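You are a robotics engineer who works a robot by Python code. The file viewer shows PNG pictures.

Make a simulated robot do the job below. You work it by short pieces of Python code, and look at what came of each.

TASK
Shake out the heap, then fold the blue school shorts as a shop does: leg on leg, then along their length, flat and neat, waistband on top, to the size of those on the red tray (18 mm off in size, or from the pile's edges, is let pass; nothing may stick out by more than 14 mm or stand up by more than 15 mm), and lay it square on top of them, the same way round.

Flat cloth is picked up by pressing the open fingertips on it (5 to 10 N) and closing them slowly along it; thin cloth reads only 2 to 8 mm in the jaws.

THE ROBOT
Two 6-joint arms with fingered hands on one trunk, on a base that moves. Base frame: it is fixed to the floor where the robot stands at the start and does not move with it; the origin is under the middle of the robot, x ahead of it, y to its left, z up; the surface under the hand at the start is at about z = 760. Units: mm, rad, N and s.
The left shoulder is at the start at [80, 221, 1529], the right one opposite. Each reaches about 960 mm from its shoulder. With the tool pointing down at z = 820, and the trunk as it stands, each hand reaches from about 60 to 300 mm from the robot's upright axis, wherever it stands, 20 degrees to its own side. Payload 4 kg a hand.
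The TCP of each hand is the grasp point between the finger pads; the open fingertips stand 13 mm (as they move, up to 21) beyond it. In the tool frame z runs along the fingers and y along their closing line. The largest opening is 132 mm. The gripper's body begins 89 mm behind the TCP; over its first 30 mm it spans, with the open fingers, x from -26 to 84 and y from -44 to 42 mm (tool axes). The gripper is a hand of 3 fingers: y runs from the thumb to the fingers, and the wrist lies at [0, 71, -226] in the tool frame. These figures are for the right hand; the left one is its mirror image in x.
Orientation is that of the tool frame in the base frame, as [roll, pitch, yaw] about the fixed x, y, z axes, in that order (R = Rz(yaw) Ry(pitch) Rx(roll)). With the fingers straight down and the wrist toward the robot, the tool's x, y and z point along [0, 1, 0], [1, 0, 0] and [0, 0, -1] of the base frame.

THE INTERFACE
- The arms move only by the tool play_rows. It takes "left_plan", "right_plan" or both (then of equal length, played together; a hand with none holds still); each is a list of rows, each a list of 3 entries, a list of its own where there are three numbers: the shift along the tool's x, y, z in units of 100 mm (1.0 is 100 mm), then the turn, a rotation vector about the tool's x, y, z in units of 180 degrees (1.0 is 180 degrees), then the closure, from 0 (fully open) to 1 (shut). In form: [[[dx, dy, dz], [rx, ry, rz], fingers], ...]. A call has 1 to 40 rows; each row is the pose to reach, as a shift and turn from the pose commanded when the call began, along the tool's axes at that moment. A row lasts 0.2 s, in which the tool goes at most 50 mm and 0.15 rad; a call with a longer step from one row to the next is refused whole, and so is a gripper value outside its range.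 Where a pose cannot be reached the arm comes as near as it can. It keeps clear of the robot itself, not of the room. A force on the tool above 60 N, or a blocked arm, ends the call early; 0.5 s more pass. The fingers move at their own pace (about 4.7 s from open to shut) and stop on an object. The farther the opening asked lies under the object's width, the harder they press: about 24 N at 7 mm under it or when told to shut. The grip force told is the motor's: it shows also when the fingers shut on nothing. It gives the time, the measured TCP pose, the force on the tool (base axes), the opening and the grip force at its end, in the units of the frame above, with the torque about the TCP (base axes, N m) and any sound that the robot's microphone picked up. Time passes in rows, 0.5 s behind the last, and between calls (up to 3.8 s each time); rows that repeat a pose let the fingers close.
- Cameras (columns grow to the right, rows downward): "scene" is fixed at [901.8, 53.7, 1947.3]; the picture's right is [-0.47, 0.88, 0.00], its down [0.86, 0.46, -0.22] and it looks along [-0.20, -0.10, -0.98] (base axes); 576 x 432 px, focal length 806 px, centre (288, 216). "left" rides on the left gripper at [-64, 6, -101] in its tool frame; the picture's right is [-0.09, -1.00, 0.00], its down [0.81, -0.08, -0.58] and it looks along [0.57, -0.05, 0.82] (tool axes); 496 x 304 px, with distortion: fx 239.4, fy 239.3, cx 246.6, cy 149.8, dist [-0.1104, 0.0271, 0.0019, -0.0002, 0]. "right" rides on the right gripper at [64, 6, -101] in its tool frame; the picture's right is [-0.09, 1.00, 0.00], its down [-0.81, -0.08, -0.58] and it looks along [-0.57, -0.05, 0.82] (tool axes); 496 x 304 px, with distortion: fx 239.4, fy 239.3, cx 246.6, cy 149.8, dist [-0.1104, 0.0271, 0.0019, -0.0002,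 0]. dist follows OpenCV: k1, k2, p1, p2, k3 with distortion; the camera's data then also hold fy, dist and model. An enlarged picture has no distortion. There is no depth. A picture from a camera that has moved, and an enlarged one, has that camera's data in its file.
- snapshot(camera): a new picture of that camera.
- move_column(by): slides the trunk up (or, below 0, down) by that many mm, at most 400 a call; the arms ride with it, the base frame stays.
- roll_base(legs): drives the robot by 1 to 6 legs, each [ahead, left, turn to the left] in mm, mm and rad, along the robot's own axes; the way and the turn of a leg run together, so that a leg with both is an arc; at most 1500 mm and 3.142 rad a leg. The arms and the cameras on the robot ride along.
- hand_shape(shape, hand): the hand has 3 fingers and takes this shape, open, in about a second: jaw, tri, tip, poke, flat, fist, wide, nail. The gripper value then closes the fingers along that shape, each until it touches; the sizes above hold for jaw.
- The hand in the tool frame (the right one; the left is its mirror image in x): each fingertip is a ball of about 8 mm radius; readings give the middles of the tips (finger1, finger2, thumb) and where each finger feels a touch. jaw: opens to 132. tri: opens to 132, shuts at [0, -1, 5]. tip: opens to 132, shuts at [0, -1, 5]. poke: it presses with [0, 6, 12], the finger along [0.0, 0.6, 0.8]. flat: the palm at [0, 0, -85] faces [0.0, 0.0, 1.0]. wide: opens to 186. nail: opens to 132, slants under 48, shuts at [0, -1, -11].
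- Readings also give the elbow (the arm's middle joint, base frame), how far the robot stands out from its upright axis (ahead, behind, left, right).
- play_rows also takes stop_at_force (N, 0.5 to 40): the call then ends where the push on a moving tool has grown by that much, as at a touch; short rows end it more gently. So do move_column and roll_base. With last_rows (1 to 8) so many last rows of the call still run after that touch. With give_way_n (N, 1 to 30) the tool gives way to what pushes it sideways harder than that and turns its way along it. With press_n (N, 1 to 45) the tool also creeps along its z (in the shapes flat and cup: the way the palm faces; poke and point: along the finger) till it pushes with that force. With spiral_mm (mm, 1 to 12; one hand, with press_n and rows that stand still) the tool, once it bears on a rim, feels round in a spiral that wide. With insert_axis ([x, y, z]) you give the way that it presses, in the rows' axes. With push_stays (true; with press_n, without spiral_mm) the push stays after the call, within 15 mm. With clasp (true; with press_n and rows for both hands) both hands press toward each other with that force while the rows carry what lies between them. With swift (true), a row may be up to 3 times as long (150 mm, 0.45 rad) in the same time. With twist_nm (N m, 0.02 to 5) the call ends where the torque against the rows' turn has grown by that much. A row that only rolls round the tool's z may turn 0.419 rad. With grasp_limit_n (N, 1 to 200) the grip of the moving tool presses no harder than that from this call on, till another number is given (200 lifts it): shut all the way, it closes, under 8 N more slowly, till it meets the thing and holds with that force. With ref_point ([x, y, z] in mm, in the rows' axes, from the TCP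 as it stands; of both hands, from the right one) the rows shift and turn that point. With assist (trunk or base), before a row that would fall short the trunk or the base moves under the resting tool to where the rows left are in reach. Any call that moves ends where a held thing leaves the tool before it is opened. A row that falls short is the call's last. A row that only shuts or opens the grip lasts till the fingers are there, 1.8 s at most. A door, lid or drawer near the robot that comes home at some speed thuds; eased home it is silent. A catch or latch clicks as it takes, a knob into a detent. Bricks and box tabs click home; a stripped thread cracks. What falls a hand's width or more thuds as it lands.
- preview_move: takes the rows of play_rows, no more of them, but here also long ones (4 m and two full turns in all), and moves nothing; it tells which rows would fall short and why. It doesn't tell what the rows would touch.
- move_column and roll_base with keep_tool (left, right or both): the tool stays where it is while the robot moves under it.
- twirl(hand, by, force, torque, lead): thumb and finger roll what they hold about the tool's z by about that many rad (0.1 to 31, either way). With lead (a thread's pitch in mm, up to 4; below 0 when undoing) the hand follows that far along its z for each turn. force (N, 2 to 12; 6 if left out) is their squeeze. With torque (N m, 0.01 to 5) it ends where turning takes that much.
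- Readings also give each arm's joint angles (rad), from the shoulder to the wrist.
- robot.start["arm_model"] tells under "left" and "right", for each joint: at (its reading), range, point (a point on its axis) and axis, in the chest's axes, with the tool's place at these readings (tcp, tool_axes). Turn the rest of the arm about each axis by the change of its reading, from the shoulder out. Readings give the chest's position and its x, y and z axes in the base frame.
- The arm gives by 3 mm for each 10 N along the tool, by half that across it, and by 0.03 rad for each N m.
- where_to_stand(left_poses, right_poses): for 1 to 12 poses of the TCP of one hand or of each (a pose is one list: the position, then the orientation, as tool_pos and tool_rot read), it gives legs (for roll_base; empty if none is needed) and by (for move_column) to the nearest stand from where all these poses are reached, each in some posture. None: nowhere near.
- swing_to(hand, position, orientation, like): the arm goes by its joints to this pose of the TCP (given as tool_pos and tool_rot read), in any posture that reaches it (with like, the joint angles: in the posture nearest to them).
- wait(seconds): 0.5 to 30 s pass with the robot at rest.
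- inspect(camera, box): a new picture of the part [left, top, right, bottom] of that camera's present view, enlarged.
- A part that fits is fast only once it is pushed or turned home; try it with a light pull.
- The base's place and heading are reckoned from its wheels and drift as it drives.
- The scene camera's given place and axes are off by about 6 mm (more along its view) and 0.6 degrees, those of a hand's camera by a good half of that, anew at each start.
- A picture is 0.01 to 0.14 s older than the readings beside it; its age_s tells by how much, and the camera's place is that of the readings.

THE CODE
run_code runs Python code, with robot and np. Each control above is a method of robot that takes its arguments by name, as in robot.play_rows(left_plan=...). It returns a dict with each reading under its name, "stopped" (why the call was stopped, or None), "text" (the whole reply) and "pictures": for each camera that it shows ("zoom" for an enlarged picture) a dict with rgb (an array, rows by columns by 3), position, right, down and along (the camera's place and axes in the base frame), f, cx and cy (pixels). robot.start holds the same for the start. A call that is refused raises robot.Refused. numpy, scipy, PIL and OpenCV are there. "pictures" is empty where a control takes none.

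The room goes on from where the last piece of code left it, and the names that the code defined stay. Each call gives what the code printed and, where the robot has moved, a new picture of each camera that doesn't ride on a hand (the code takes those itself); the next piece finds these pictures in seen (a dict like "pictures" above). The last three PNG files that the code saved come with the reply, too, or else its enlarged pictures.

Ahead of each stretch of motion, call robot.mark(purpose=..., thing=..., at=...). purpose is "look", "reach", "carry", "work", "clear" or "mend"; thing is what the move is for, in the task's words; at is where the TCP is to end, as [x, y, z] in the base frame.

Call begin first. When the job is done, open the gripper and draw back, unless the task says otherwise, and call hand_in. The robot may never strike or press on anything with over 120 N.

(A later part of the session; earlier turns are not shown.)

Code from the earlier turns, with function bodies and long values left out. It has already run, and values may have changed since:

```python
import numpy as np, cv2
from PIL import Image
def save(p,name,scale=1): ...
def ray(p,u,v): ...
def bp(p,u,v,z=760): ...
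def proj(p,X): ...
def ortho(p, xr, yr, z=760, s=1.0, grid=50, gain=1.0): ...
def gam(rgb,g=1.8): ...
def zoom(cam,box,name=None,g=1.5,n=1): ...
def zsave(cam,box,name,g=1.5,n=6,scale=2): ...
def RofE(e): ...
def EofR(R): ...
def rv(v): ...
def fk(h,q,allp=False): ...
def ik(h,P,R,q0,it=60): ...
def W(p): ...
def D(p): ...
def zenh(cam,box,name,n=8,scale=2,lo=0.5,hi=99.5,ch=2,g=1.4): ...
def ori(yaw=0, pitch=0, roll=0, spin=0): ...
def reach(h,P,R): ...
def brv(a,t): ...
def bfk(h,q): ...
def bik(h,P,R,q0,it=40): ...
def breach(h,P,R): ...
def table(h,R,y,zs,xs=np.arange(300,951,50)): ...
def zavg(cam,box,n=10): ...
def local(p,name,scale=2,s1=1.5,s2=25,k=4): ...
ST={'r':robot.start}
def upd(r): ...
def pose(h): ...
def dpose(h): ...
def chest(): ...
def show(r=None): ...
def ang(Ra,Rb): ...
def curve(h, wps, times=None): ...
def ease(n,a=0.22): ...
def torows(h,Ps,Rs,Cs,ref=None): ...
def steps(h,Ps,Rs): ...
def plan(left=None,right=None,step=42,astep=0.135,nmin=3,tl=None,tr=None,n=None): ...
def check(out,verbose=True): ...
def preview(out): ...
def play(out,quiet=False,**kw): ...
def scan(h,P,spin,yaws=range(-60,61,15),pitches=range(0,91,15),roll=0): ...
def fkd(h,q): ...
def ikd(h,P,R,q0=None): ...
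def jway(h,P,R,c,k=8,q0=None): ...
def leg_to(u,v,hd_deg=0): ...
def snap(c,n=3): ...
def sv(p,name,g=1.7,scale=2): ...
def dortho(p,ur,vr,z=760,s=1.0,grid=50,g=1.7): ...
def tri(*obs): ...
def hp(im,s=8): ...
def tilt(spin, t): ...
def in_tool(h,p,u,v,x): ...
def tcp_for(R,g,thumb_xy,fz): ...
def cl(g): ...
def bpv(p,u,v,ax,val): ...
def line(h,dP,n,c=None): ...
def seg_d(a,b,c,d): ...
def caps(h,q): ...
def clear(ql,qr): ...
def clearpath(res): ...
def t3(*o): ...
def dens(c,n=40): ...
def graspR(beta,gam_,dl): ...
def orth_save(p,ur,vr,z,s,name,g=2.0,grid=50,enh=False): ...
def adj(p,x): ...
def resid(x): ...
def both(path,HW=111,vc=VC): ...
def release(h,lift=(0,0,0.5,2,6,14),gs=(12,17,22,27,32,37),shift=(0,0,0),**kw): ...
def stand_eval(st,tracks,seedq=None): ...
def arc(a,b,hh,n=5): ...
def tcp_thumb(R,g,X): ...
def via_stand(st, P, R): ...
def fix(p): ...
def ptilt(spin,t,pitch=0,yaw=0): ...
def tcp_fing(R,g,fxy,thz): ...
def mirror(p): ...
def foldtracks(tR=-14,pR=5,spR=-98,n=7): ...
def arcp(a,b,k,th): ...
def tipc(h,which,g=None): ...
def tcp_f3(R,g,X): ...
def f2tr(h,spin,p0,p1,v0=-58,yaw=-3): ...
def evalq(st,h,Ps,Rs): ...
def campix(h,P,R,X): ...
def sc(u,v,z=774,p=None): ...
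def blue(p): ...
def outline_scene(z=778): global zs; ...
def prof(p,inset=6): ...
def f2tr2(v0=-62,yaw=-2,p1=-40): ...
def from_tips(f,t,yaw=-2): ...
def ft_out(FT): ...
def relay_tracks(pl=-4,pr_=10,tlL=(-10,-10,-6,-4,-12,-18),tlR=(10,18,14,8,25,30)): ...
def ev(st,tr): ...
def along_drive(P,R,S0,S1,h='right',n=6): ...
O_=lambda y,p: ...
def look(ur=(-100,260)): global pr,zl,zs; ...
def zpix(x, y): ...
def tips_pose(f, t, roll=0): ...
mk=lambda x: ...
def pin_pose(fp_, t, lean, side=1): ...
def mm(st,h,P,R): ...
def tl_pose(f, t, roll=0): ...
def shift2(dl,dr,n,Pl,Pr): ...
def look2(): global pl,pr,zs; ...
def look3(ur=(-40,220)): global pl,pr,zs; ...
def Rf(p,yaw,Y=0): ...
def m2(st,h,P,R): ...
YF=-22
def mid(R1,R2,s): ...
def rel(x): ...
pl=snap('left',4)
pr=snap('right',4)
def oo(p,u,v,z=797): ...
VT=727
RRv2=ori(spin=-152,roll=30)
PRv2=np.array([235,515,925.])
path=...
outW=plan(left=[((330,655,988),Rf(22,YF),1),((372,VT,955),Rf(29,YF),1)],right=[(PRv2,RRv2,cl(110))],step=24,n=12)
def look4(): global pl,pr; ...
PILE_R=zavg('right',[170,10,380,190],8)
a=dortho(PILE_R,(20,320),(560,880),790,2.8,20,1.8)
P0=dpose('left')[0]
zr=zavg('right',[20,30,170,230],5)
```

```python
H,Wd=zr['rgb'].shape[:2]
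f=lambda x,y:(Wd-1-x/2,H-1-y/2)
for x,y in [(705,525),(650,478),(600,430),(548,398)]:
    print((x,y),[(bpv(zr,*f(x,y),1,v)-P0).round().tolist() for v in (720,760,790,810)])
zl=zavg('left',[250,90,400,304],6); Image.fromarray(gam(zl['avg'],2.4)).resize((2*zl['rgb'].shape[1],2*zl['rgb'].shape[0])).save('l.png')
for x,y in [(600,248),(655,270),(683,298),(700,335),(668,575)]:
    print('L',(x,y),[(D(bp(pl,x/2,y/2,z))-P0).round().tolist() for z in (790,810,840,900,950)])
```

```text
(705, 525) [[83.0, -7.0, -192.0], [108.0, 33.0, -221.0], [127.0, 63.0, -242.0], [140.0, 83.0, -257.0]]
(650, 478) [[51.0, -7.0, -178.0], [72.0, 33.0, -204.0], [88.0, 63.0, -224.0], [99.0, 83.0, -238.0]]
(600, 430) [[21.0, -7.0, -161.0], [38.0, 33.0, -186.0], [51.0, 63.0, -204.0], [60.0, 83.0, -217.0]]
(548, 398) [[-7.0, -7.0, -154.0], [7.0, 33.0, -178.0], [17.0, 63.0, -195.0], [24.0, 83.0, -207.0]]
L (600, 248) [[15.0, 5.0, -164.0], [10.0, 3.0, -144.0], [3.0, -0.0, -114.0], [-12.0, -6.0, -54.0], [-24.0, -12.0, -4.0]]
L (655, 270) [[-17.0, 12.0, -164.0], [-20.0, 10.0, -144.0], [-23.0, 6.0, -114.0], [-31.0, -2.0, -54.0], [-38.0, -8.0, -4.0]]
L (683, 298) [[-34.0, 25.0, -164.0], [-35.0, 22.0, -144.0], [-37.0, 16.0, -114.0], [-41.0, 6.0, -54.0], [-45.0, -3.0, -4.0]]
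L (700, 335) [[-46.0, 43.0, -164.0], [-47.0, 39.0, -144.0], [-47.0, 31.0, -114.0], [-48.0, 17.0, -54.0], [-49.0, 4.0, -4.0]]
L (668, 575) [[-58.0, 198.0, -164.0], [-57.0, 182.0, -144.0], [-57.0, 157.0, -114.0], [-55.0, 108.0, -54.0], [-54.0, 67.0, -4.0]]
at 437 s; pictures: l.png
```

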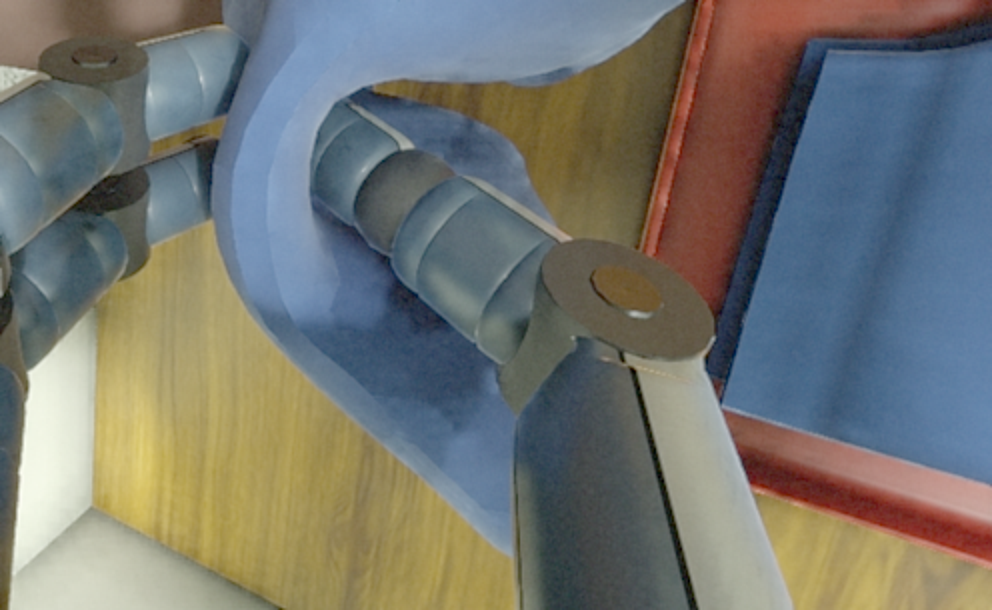

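```python
outX=plan(left=[((352,VT,930),Rf(28,YF),1),((305,VT,920),Rf(27,YF),1),((275,VT,888),Rf(27,YF),1)],step=14)
res=check(outX)
r=play(outX); look4()
def zR(box,name='z.png',k=2,g=2.6):
    global zr
    zr=zavg('right',box,5); Image.fromarray(gam(zr['avg'],g)).rotate(180).resize((k*zr['rgb'].shape[1],k*zr['rgb'].shape[0])).save(name)
zR([50,20,260,210])
```

```text
left rows 13 max err 0.0 min margin 0.38 at 8 end q [-0.3   0.47  0.    0.94  0.35 -1.58  0.05] max dq 0.10
t 439.5 stopped None chest [-343.  743. 1515.] base [518.3, 817.5, -0.325]
  left desk [273.6 727.3 889.2] z [ 0.42 -0.37 -0.83] y [0.89 0.   0.45] F [ 1.   0.1 -0.2] gap 7.4 grip 7.3 q [-0.3   0.45  0.    0.98  0.36 -1.6   0.06]
  right desk [234.6 515.1 924.7] z [ 0.    0.5  -0.87] y [-0.89 -0.4  -0.23] F [-1.8 -2.3 -1.5] gap 109.6 grip 0.1 q [ 0.34  0.22  0.    1.31  1.01 -1.21  2.28]
   left joints allow a turn about the tool's z of [2.967, -2.793]
   stops so far 1
at 440 s; pictures: scene, l.png, r.png, z.png
```

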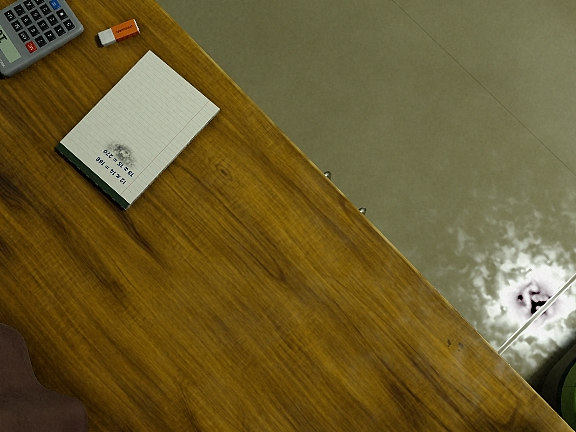

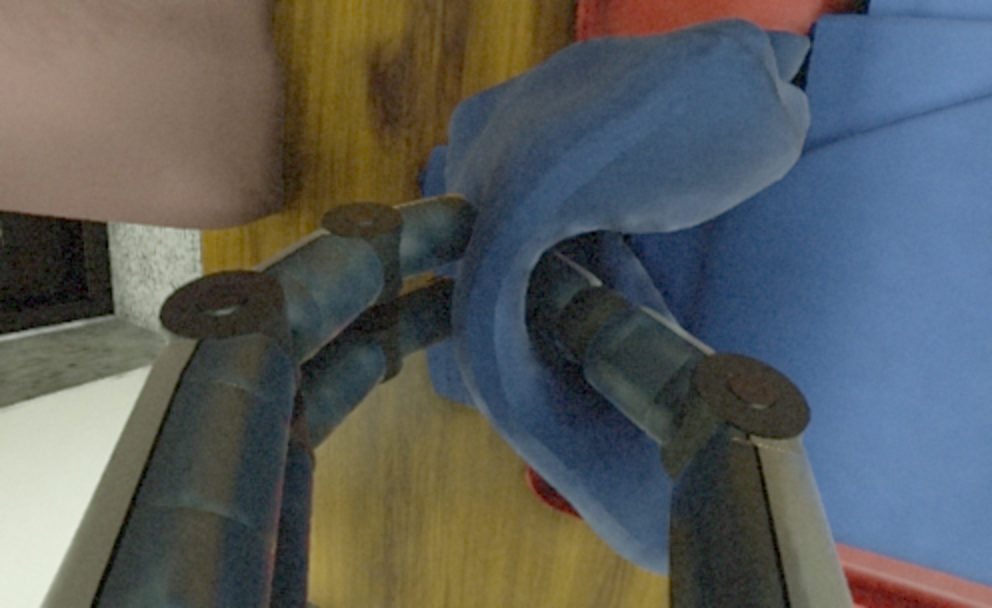

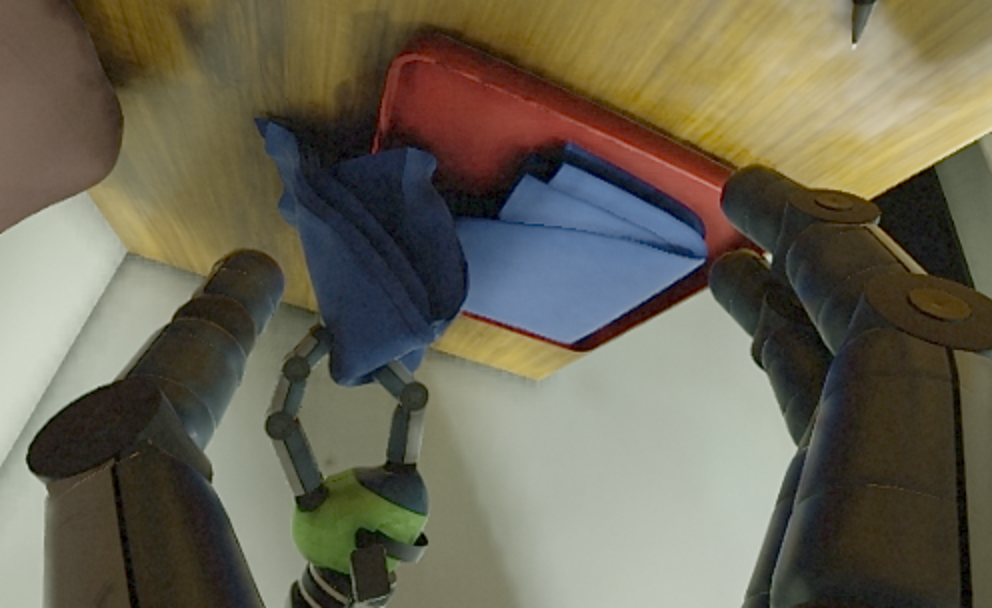

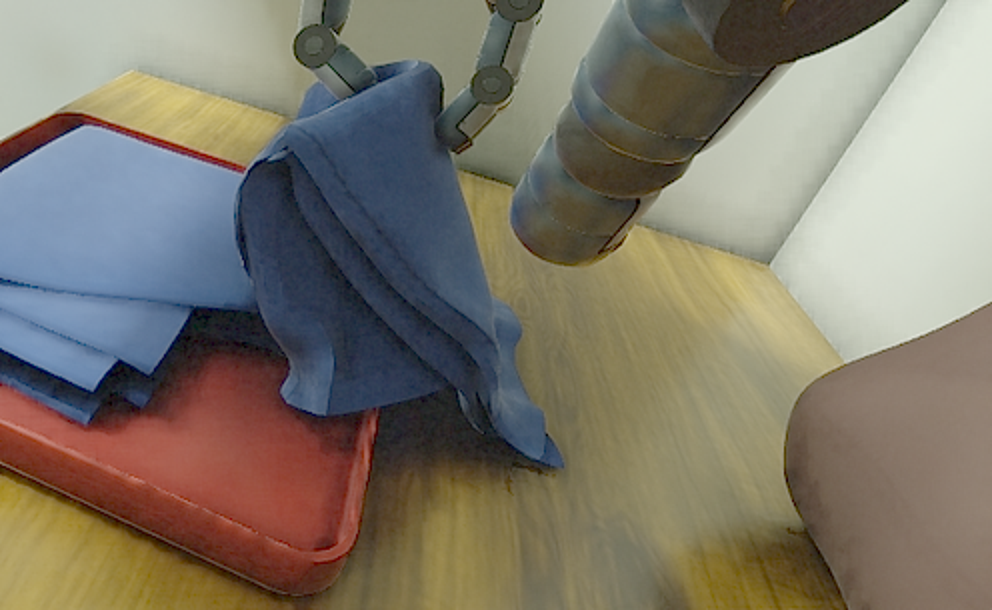

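```python
outY=plan(left=[((236,VT,864),Rf(28,YF),1),((185,VT,842),Rf(31,YF),1)],step=14)
res=check(outY)
r=play(outY); look4(); zR([90,20,300,210])
```

```text
left rows 10 max err 0.0 min margin 0.42 at 0 end q [-0.37  0.18  0.    1.21  0.34 -1.48  0.09] max dq 0.04
t 442.3 stopped None chest [-344.  743. 1515.] base [518.3, 817.5, -0.325]
  left desk [185.1 727.2 841.6] z [ 0.48 -0.38 -0.79] y [ 0.86 -0.    0.52] F [1.5 0.1 0.3] gap 9.0 grip 3.1 q [-0.36  0.17  0.    1.23  0.35 -1.48  0.08]
  right desk [234.7 515.1 924.7] z [ 0.    0.5  -0.87] y [-0.89 -0.4  -0.23] F [-1.9 -2.  -1.4] gap 109.6 grip 0.1 q [ 0.34  0.22  0.    1.3   1.01 -1.21  2.28]
   left joints allow a turn about the tool's z of [3.142, -2.618]
   stops so far 1
at 442 s; pictures: scene, l.png, r.png, z.png
```

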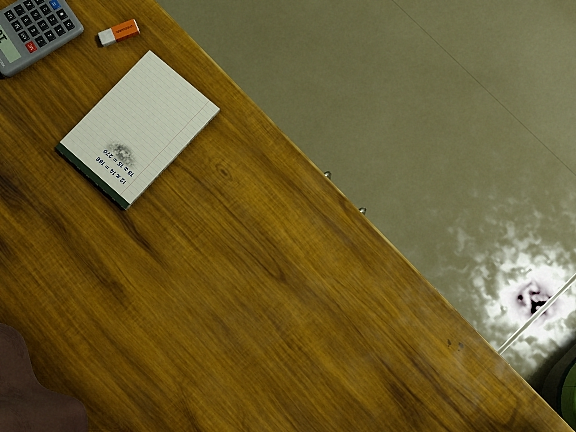

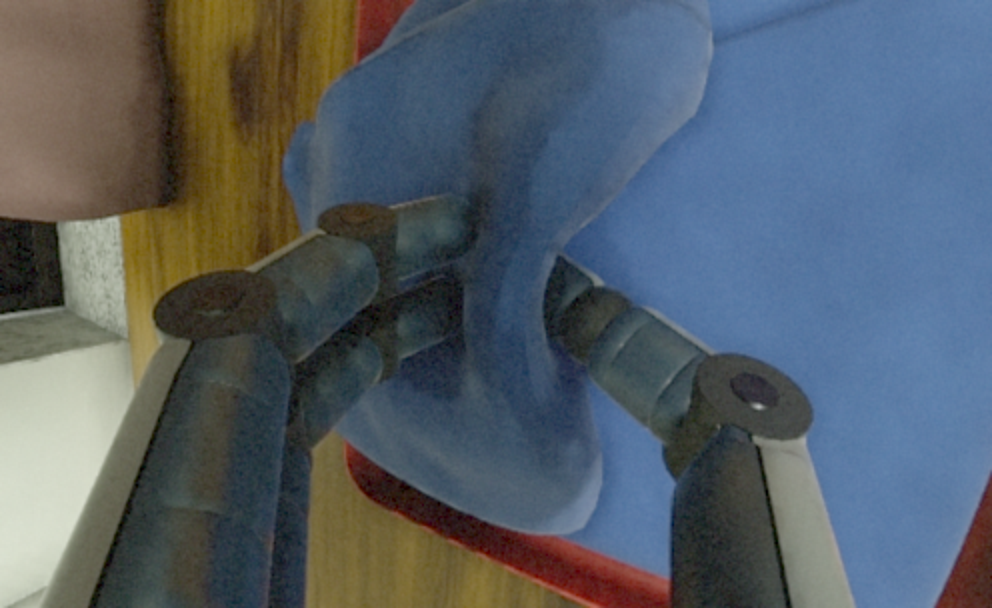

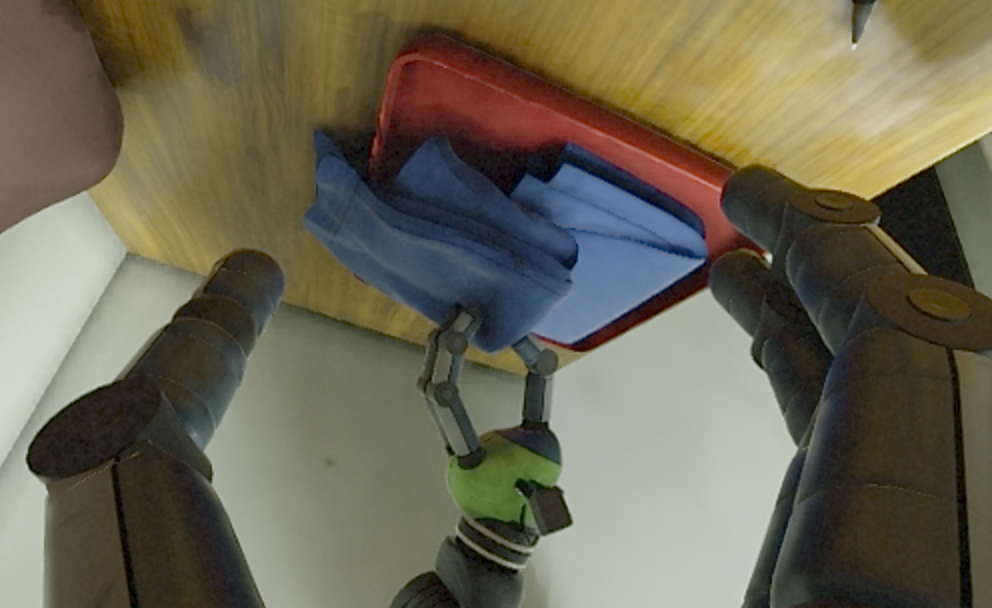

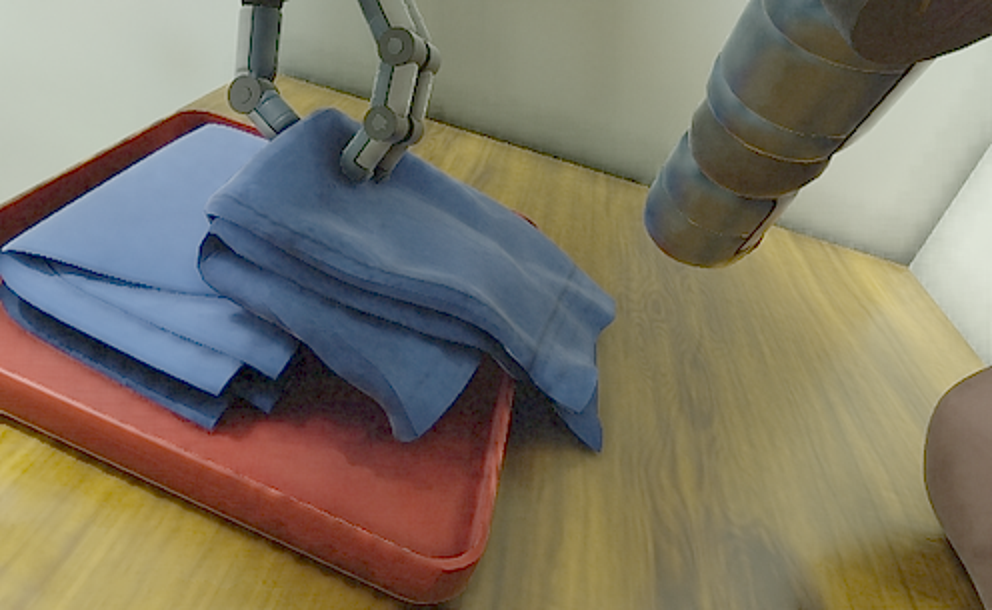

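```python
outZ=plan(left=[((155,VT,828),Rf(35,YF),1),((126,VT,820),Rf(39,YF),1)],step=12)
res=check(outZ)
r=play(outZ,grasp_limit_n=10); look4(); zR([130,20,340,210])
zo=zavg('right',[130,20,380,200],5); Image.fromarray(dortho(zo,(20,340),(560,880),800,2.8,20,2.2)).save('r.png')
```

```text
left rows 7 max err 0.0 min margin 0.54 at 0 end q [-0.45 -0.02  0.    1.37  0.3  -1.28  0.12] max dq 0.04
t 444.1 stopped None chest [-345.  743. 1515.] base [518.3, 817.5, -0.325]
  left desk [127.5 727.1 820.3] z [ 0.59 -0.37 -0.72] y [ 0.78 -0.    0.63] F [1.5 0.2 1.4] gap 7.8 grip 4.7 q [-0.46 -0.03  0.    1.38  0.29 -1.28  0.14]
  right desk [234.5 515.4 924.8] z [ 0.    0.5  -0.87] y [-0.89 -0.4  -0.23] F [-1.8 -2.1 -1.3] gap 109.6 grip 0.0 q [ 0.34  0.22  0.    1.3   1.01 -1.21  2.28]
   left joints allow a turn about the tool's z of [3.316, -2.618]
   stops so far 1
at 444 s; pictures: scene, l.png, z.png, r.png
```

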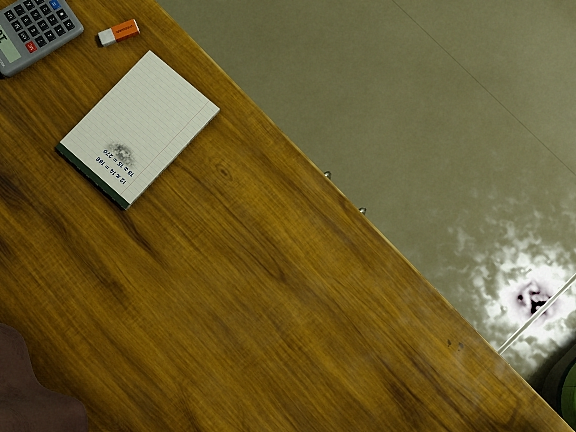

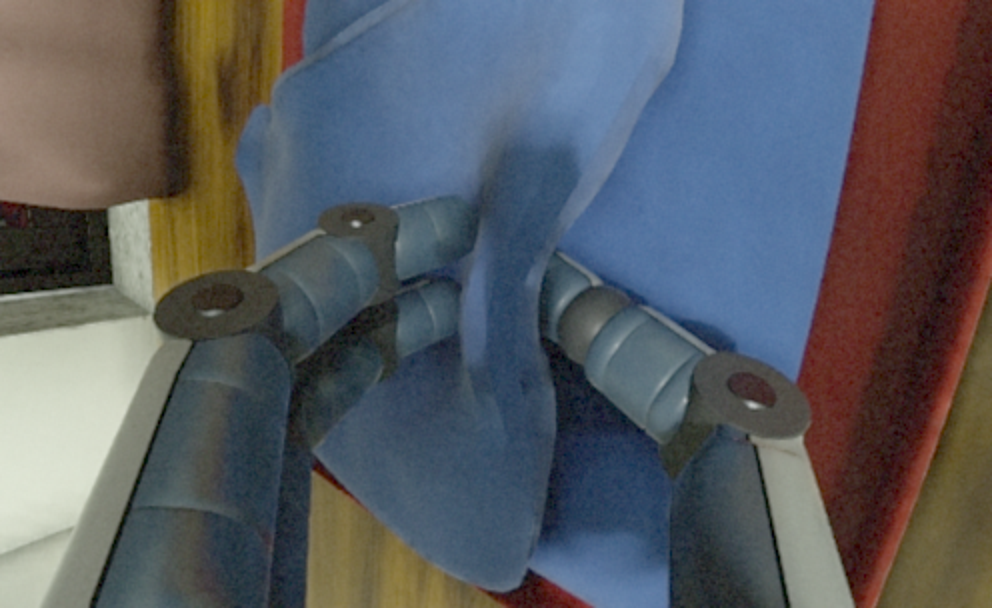

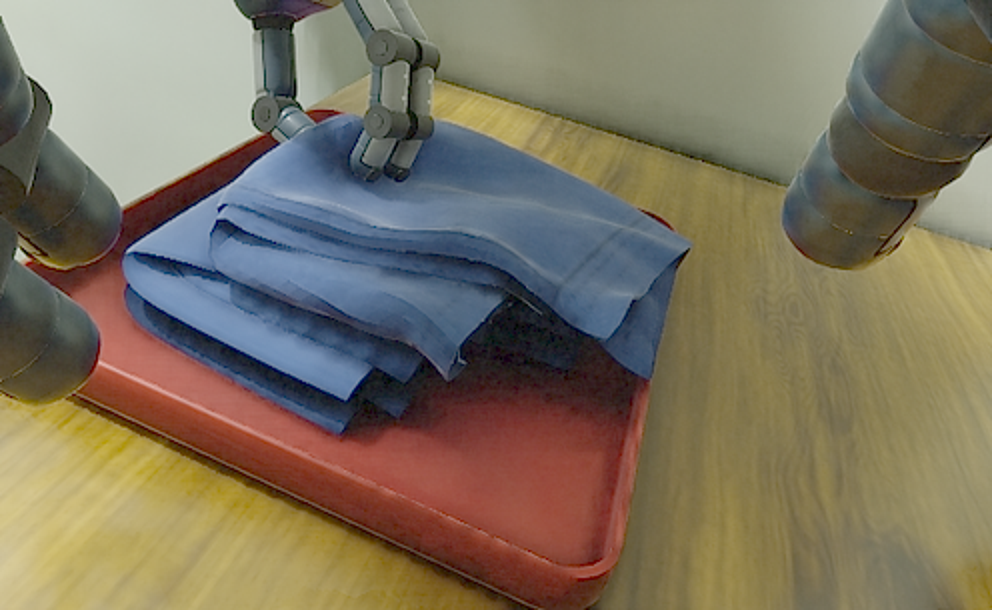

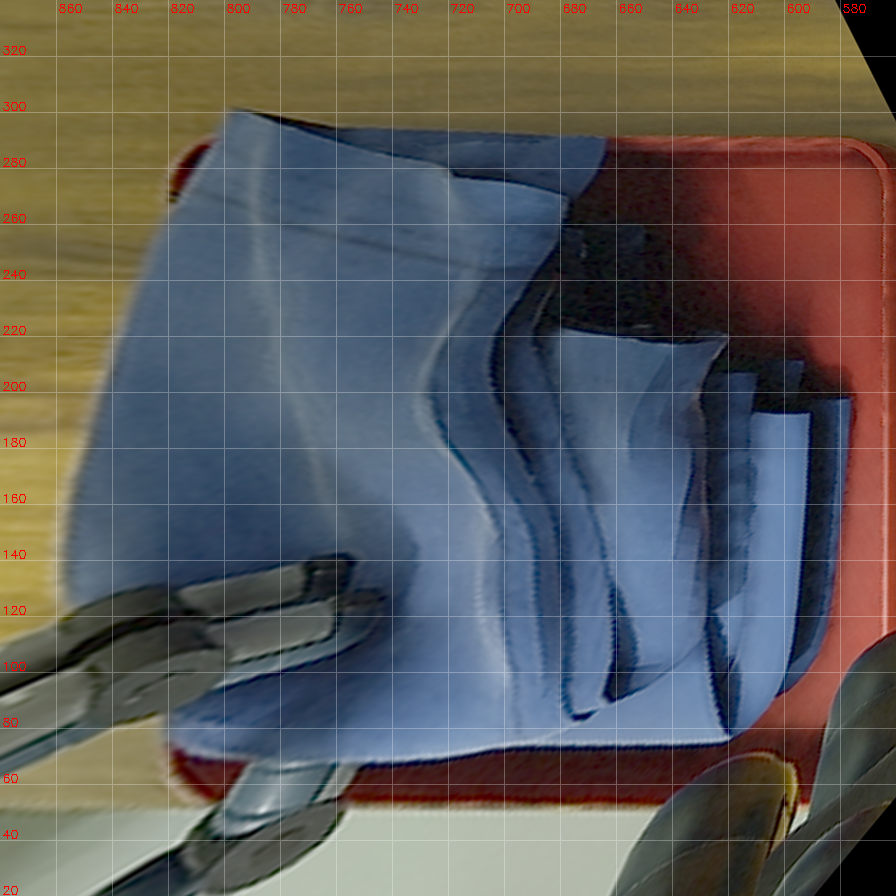

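```python
def zp(x,y,k=2):
    H,Wd=zr['rgb'].shape[:2]; return (zr,(2*(Wd-1-x/k),2*(H-1-y/k)))
print('lower waist corner',t3(zp(650,378),(pl,(258,105))),'top corner',t3(zp(605,340),(pl,(240,150))),t3(zp(605,340),(pl,(275,85))))
for z in (795,802,810): print(z,'crotch',D(bp(pl,520/2,588/2,z)).round(),'left edge',D(bp(pl,315/2,455/2,z)).round(),D(bp(pl,420/2,545/2,z)).round(),'waist L (right cam)',D(bp(zr,*np.array(zp(690,245)[1])/2,z-10)).round(),'hem corner',D(bp(zr,*np.array(zp(450,380)[1])/2,z-10)).round(),'fold R',D(bp(pl,683/2,20/2,z)).round())
zR([215,50,310,140],'l.png',2,2.4)
Image.fromarray(dortho(pl,(20,340),(560,880),802,2.8,20,2.2)).save('o.png')
```

```text
lower waist corner (array([292.9, 672.6, 796. ]), [1.6, 1.6]) top corner (array([274.8, 690.3, 804.4]), [11.0, 11.0]) (array([268.9, 668.3, 804.4]), [2.5, 2.5])
795 crotch [123. 839. 795.] left edge [247. 841. 795.] [172. 850. 795.] waist L (right cam) [304. 824. 785.] hem corner [218. 637. 785.] fold R [ 97. 661. 795.]
802 crotch [119. 831. 802.] left edge [236. 833. 802.] [165. 841. 802.] waist L (right cam) [302. 810. 792.] hem corner [219. 629. 792.] fold R [ 95. 663. 802.]
810 crotch [115. 822. 810.] left edge [223. 824. 810.] [157. 831. 810.] waist L (right cam) [301. 793. 800.] hem corner [221. 620. 800.] fold R [ 92. 666. 810.]
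at 444 s; pictures: l.png, o.png
```

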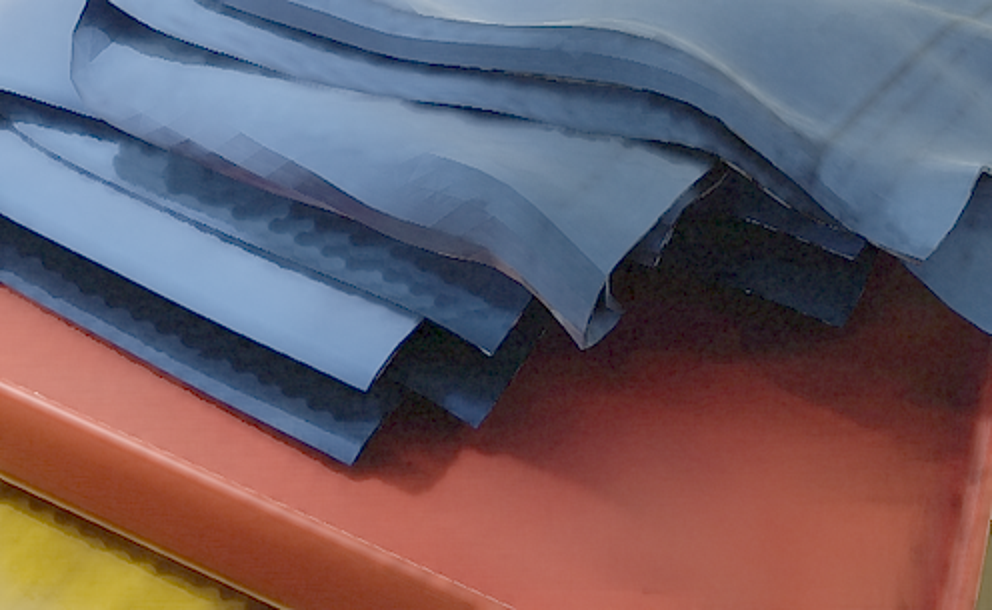

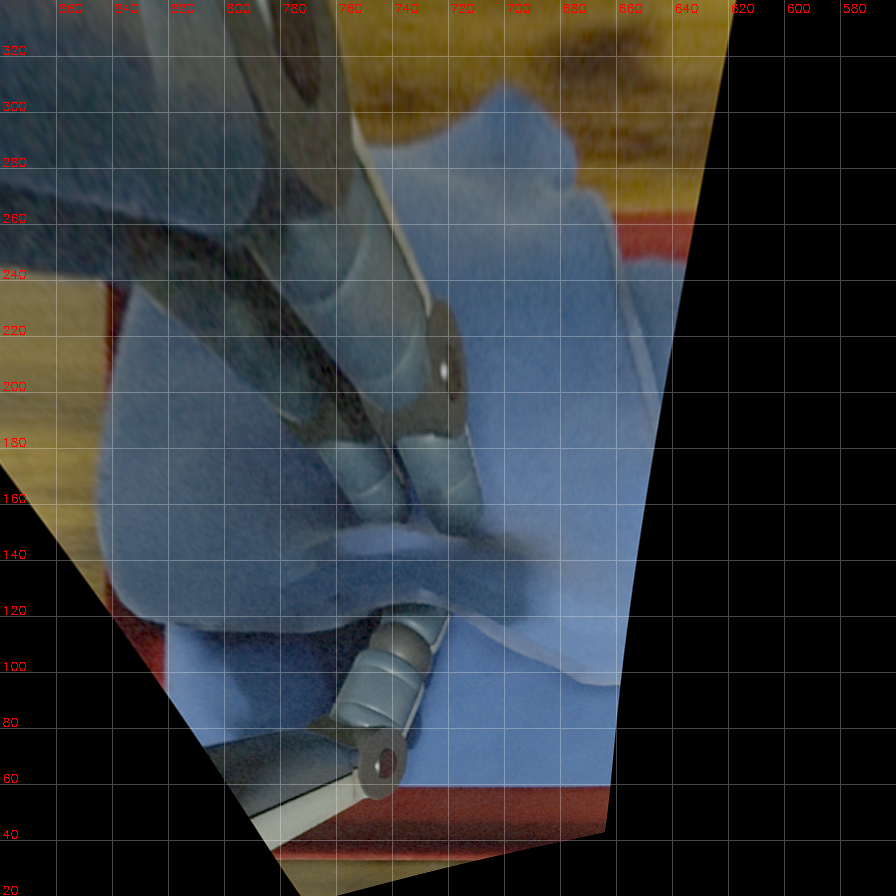

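```python
zR([212,72,262,108],'z.png',2,3.0); zr_h=zr
zR([255,85,325,140],'l.png',2,2.2)
```

```text
at 444 s; pictures: z.png, l.png
```

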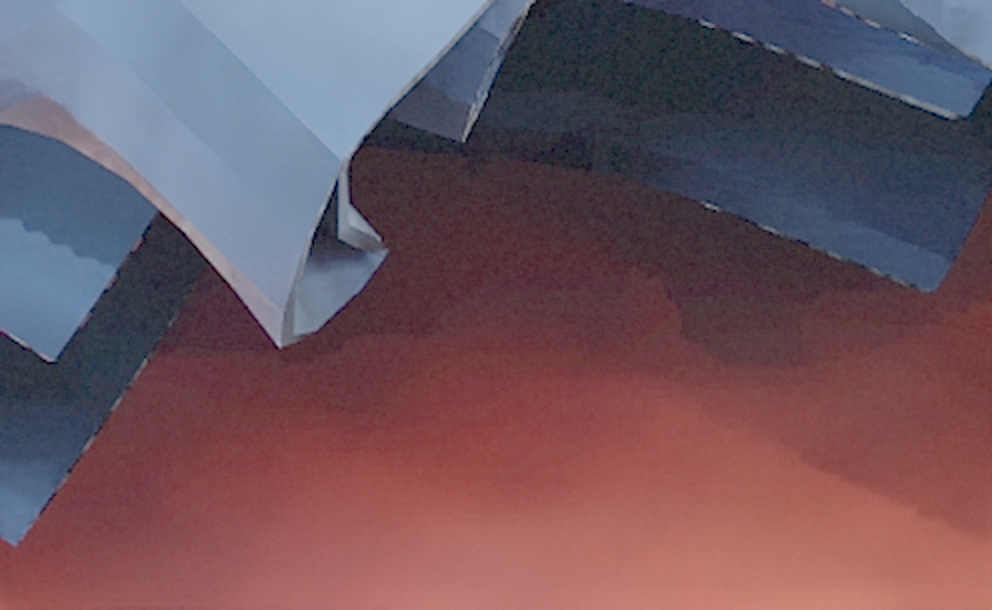

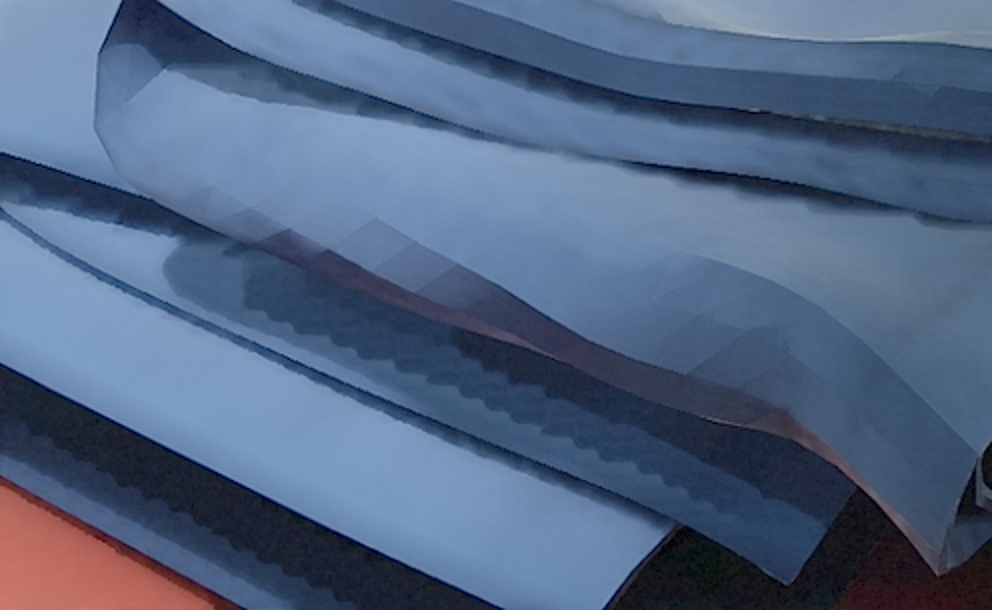

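```python
st=(-345,743,0,1515); ql=np.array(ST['r']['left_joint angles'])
pts=[(218,635,790),(150,640,792),(95,655,800),(230,700,790),(260,830,790)]
for P in [(235,575,840),(250,580,835),(220,570,845)]:
  for spin,roll,yaw,pitch in [(180,55,0,0),(180,55,15,0),(180,55,30,0),(180,45,30,0),(180,45,45,0),(-160,50,0,0),(-150,50,0,0),(-150,50,10,10)]:
    R=ori(spin=spin,roll=roll,yaw=yaw,pitch=pitch); P=np.array(P,float); q,m=evalq(st,'right',[P],[R])
    if m[0]>0: print(P,spin,roll,yaw,pitch,'m %.2f q4 %.2f'%(m[0],q[0][3]),'cam',(P+R@[64,6,-101]).round(),campix('right',P,R,pts).astype(int).tolist())
```

```text
[235. 575. 840.] 180 55 0 0 m 0.52 q4 0.55 cam [229. 456. 846.] [[268, 72], [359, 68], [422, 78], [254, 93], [237, 114]]
[235. 575. 840.] -160 50 0 0 m 0.41 q4 0.45 cam [251. 458. 857.] [[267, 88], [343, 112], [386, 137], [241, 105], [210, 121]]
[220. 570. 845.] -160 50 0 0 m 0.61 q4 0.65 cam [236. 453. 862.] [[249, 80], [325, 103], [369, 129], [227, 99], [201, 117]]
at 444 s; pictures: none, as the robot has not moved
```

```python
RRm=ori(spin=-166,roll=57); PRm=np.array([215,572,838.])
o=plan(right=[(PRm,RRm,cl(90))],step=30); res=check(o); clearpath(res)
robot.mark(purpose='mend',thing='blue school shorts (tucked leg edge)',at=[float(x) for x in W(PRm)])
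r=play(o); look4(); zR([190,30,430,150],'z.png',3,2.4)
```

```text
right rows 6 max err 0.0 min margin 0.28 at 5 end q [ 0.35  0.51  0.    0.32  1.59 -1.11  1.89] max dq 0.26
arm gap (122, 'fing2', 'fing2') at 5 end (122, 'fing2', 'fing2')
t 446.0 stopped None chest [-345.  743. 1515.] base [518.3, 817.5, -0.325]
  left desk [126.6 726.5 820.5] z [ 0.59 -0.37 -0.72] y [ 0.78 -0.    0.63] F [1.7 0.4 1.4] gap 7.8 grip 4.4 q [-0.46 -0.03  0.    1.39  0.29 -1.28  0.14]
  right desk [215.3 572.3 837.9] z [ 0.    0.84 -0.54] y [-0.97 -0.13 -0.21] F [-4.7 -2.5 -3. ] gap 90.1 grip 0.1 q [ 0.36  0.47  0.    0.39  1.58 -1.12  1.92]
   right joints allow a turn about the tool's z of [0.524, 0.0]
   stops so far 1
at 446 s; pictures: scene, l.png, r.png, z.png
```

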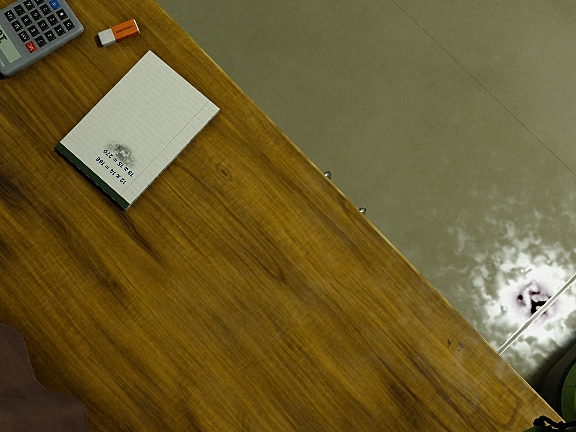

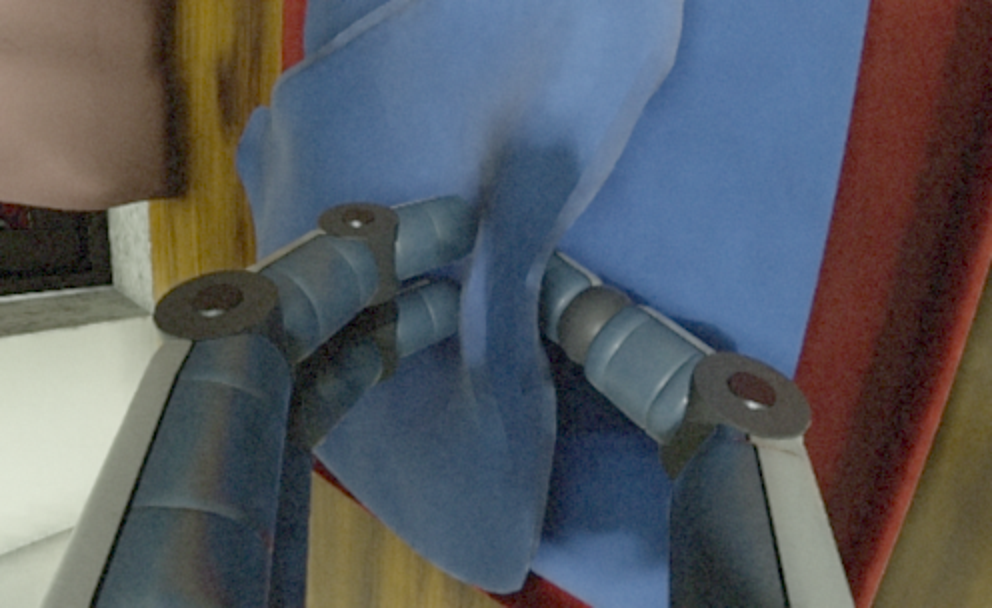

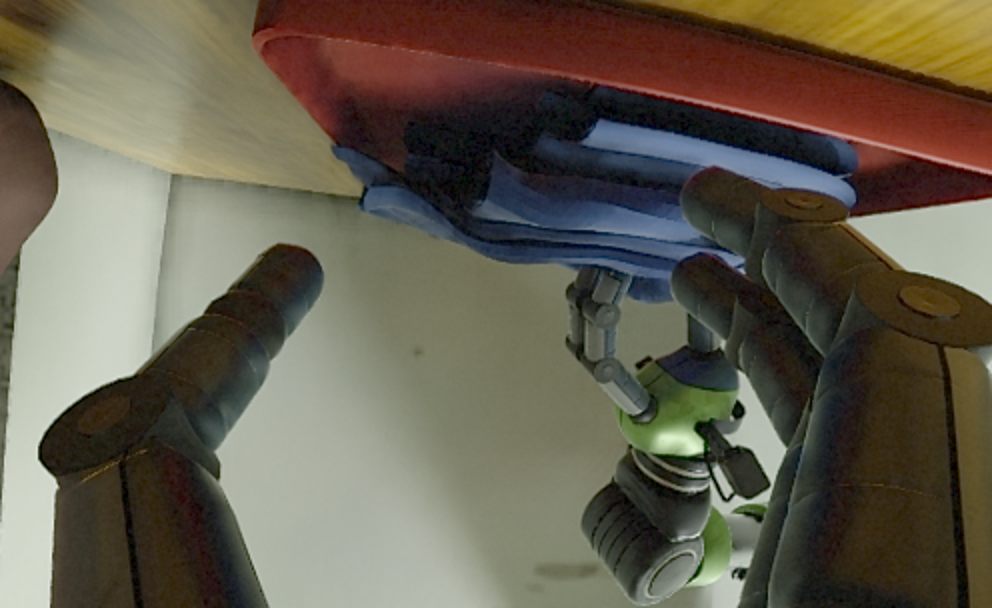

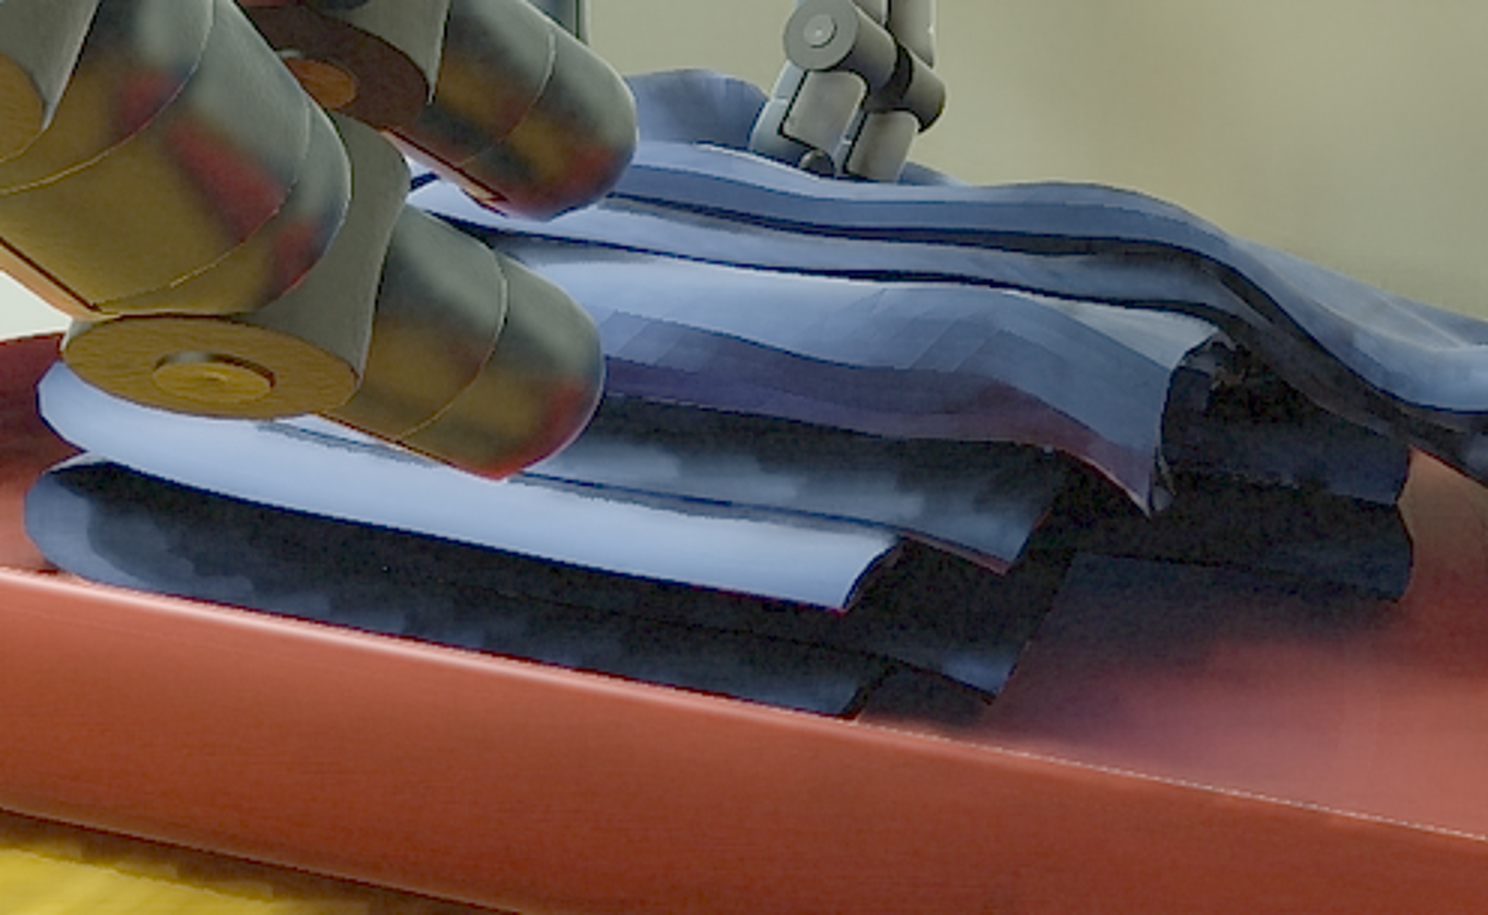

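```python
Rb=ori(spin=180,roll=62); gb=130
def barP(X,R=None): return tcp_thumb(Rb if R is None else R,gb,X)
Lp=[((205,VT,912),28,0),((150,VT,852),32,4),((105,VT,824),38,6),((88,VT,814),40,6)]
Bp=[(130,590,850),(135,690,845),(165,668,832),(175,648,812),(175,585,812)]
for yaw in (0,-10,10):
    R=ori(spin=180,roll=62,yaw=yaw)
    q,m=evalq(st,'right',[barP(b,R) for b in Bp],[R]*len(Bp)); ql_,ml=evalq(st,'left',[p for p,_,_ in Lp],[Rf(a,YF,Y) for _,a,Y in Lp])
    print(yaw,m.round(2),q[:,1].round(2),q[:,3].round(2),q[:,6].round(2),ml.round(2))
    print([clear(ql_[i],q[j]) for i,j in ((0,0),(0,1),(1,2),(2,3),(3,3),(3,4))])
```

```text
0 [0.53 0.49 0.56 0.66 0.7 ] [-0.11 -0.17 -0.06  0.02  0.09] [1.24 1.28 1.12 0.96 0.87] [2.47 2.51 2.45 2.34 2.3 ] [0.29 0.53 0.74 0.81]
[(160, 'th', 'fing2'), (90, 'th', 'th2'), (41, 'th2', 'fing2'), (39, 'fing2', 'fing2'), (34, 'fing2', 'fing2'), (97, 'fing2', 'fing2')]
-10 [0.5  0.5  0.55 0.65 0.65] [-0.22 -0.26 -0.16 -0.09 -0.04] [1.34 1.35 1.22 1.08 1.02] [2.5  2.5  2.46 2.35 2.35] [0.29 0.53 0.74 0.81]
[(149, 'th', 'fing2'), (86, 'th', 'th2'), (28, 'th2', 'fing2'), (25, 'fing2', 'fing2'), (20, 'fing2', 'fing2'), (82, 'fing2', 'fing2')]
10 [ 0.59  0.53  0.6   0.73 -1.  ] [ 0.01 -0.07  0.06  0.16  0.  ] [1.11 1.17 0.99 0.78 0.  ] [2.42 2.48 2.4  2.27 0.  ] [0.29 0.53 0.74 0.81]
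[(171, 'th', 'th2'), (90, 'th2', 'th'), (53, 'th2', 'fing2'), (52, 'fing2', 'fing2'), (48, 'fing2', 'fing2'), (236, 'cam', 'fore')]
at 446 s; pictures: none, as the robot has not moved
```

```python
Rb=ori(spin=180,roll=60,yaw=6)
oA=plan(left=[((138,VT,866),Rf(34,YF,3),1),((186,VT,914),Rf(28,YF,5),1)],right=[(barP((125,585,852)),Rb,cl(gb))],step=22,n=9)
res=check(oA); clearpath(res)
r=play(oA,grasp_limit_n=12); look4()
```

```text
left rows 9 max err 0.0 min margin 0.30 at 8 end q [-0.37  0.17  0.    1.46  0.37 -1.71  0.27] max dq 0.07
right rows 9 max err 0.0 min margin 0.36 at 0 end q [ 0.52 -0.07  0.    1.23  1.26 -1.28  2.45] max dq 0.21
arm gap (108, 'fing2', 'fing2') at 2 end (160, 'th', 'fing2')
t 449.1 stopped None chest [-345.  743. 1515.] base [518.3, 817.5, -0.325]
  left desk [186.3 727.2 913.5] z [ 0.47 -0.33 -0.82] y [0.88 0.08 0.47] F [-0.1  0.2 -0.6] gap 6.6 grip 12.1 q [-0.37  0.16  0.    1.47  0.37 -1.71  0.27]
  right desk [ 52.1 573.2 854.6] z [-0.09  0.86 -0.5 ] y [-0.99 -0.1   0.  ] F [-4.5 -2.9 -3.7] gap 130.7 grip 0.0 q [ 0.52 -0.08  0.    1.25  1.25 -1.29  2.45]
   left joints allow a turn about the tool's z of [3.316, -2.443]
   right joints allow a turn about the tool's z of [0.349, -1.222]
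   stops so far 1
at 449 s; pictures: scene, l.png, r.png
```

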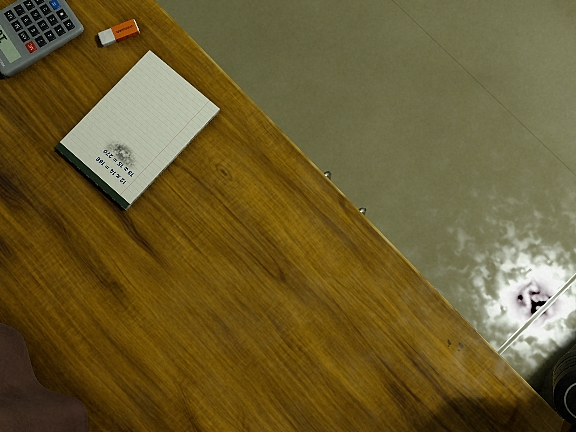

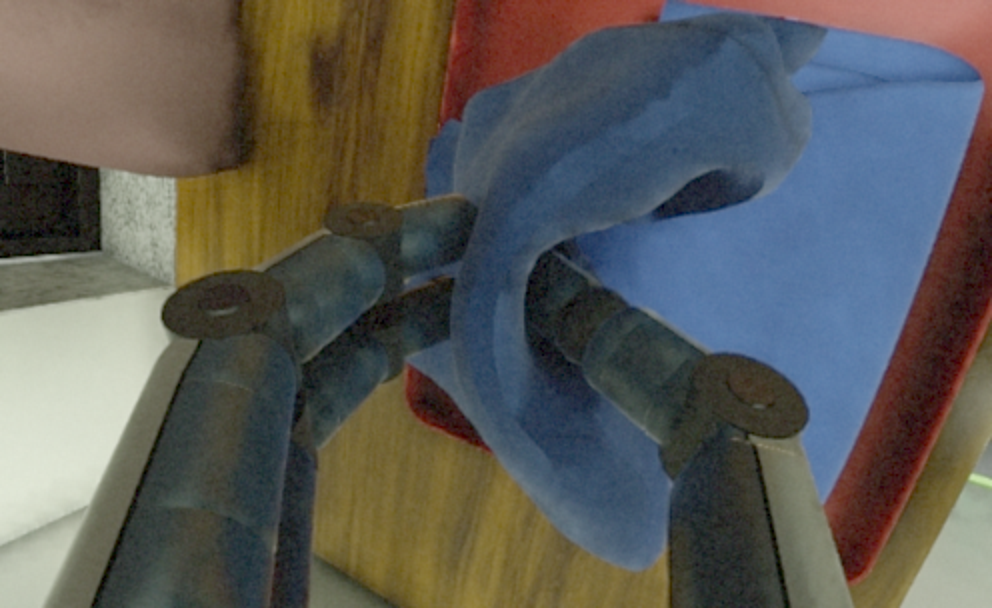

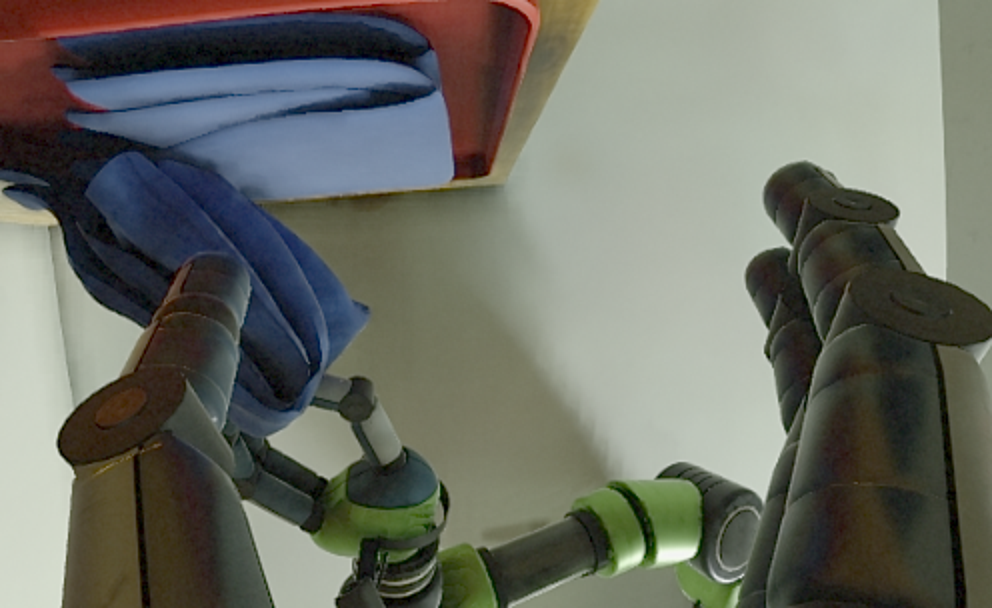

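```python
zR([20,50,220,230],'z.png',2,3.0)
zl=zavg('left',[290,0,430,130],6); Image.fromarray(gam(zl['avg'],2.6)).resize((2*zl['rgb'].shape[1],2*zl['rgb'].shape[0])).save('l.png')
print('upper corner',t3((pr,(130,153)),(pl,(826,30))))
print('lower corner',t3((pr,(165,160)),(pl,(755,200))),t3((pr,(190,167)),(pl,(755,200))))
print('fold R',t3((pr,(305,400)),(pl,(790,75))))
print('crotch',t3((pr,(368,310)),(pl,(655,565))))
```

```text
upper corner (array([138.8, 612.6, 804.5]), [24.4, 24.4])
lower corner (array([155.7, 675.4, 795.6]), [33.1, 33.1]) (array([152.3, 679. , 797.9]), [28.3, 28.3])
fold R (array([135.1, 669.7, 906. ]), [2.8, 2.8])
crotch (array([131.1, 811.1, 879.8]), [3.5, 3.5])
at 449 s; pictures: z.png, l.png
```

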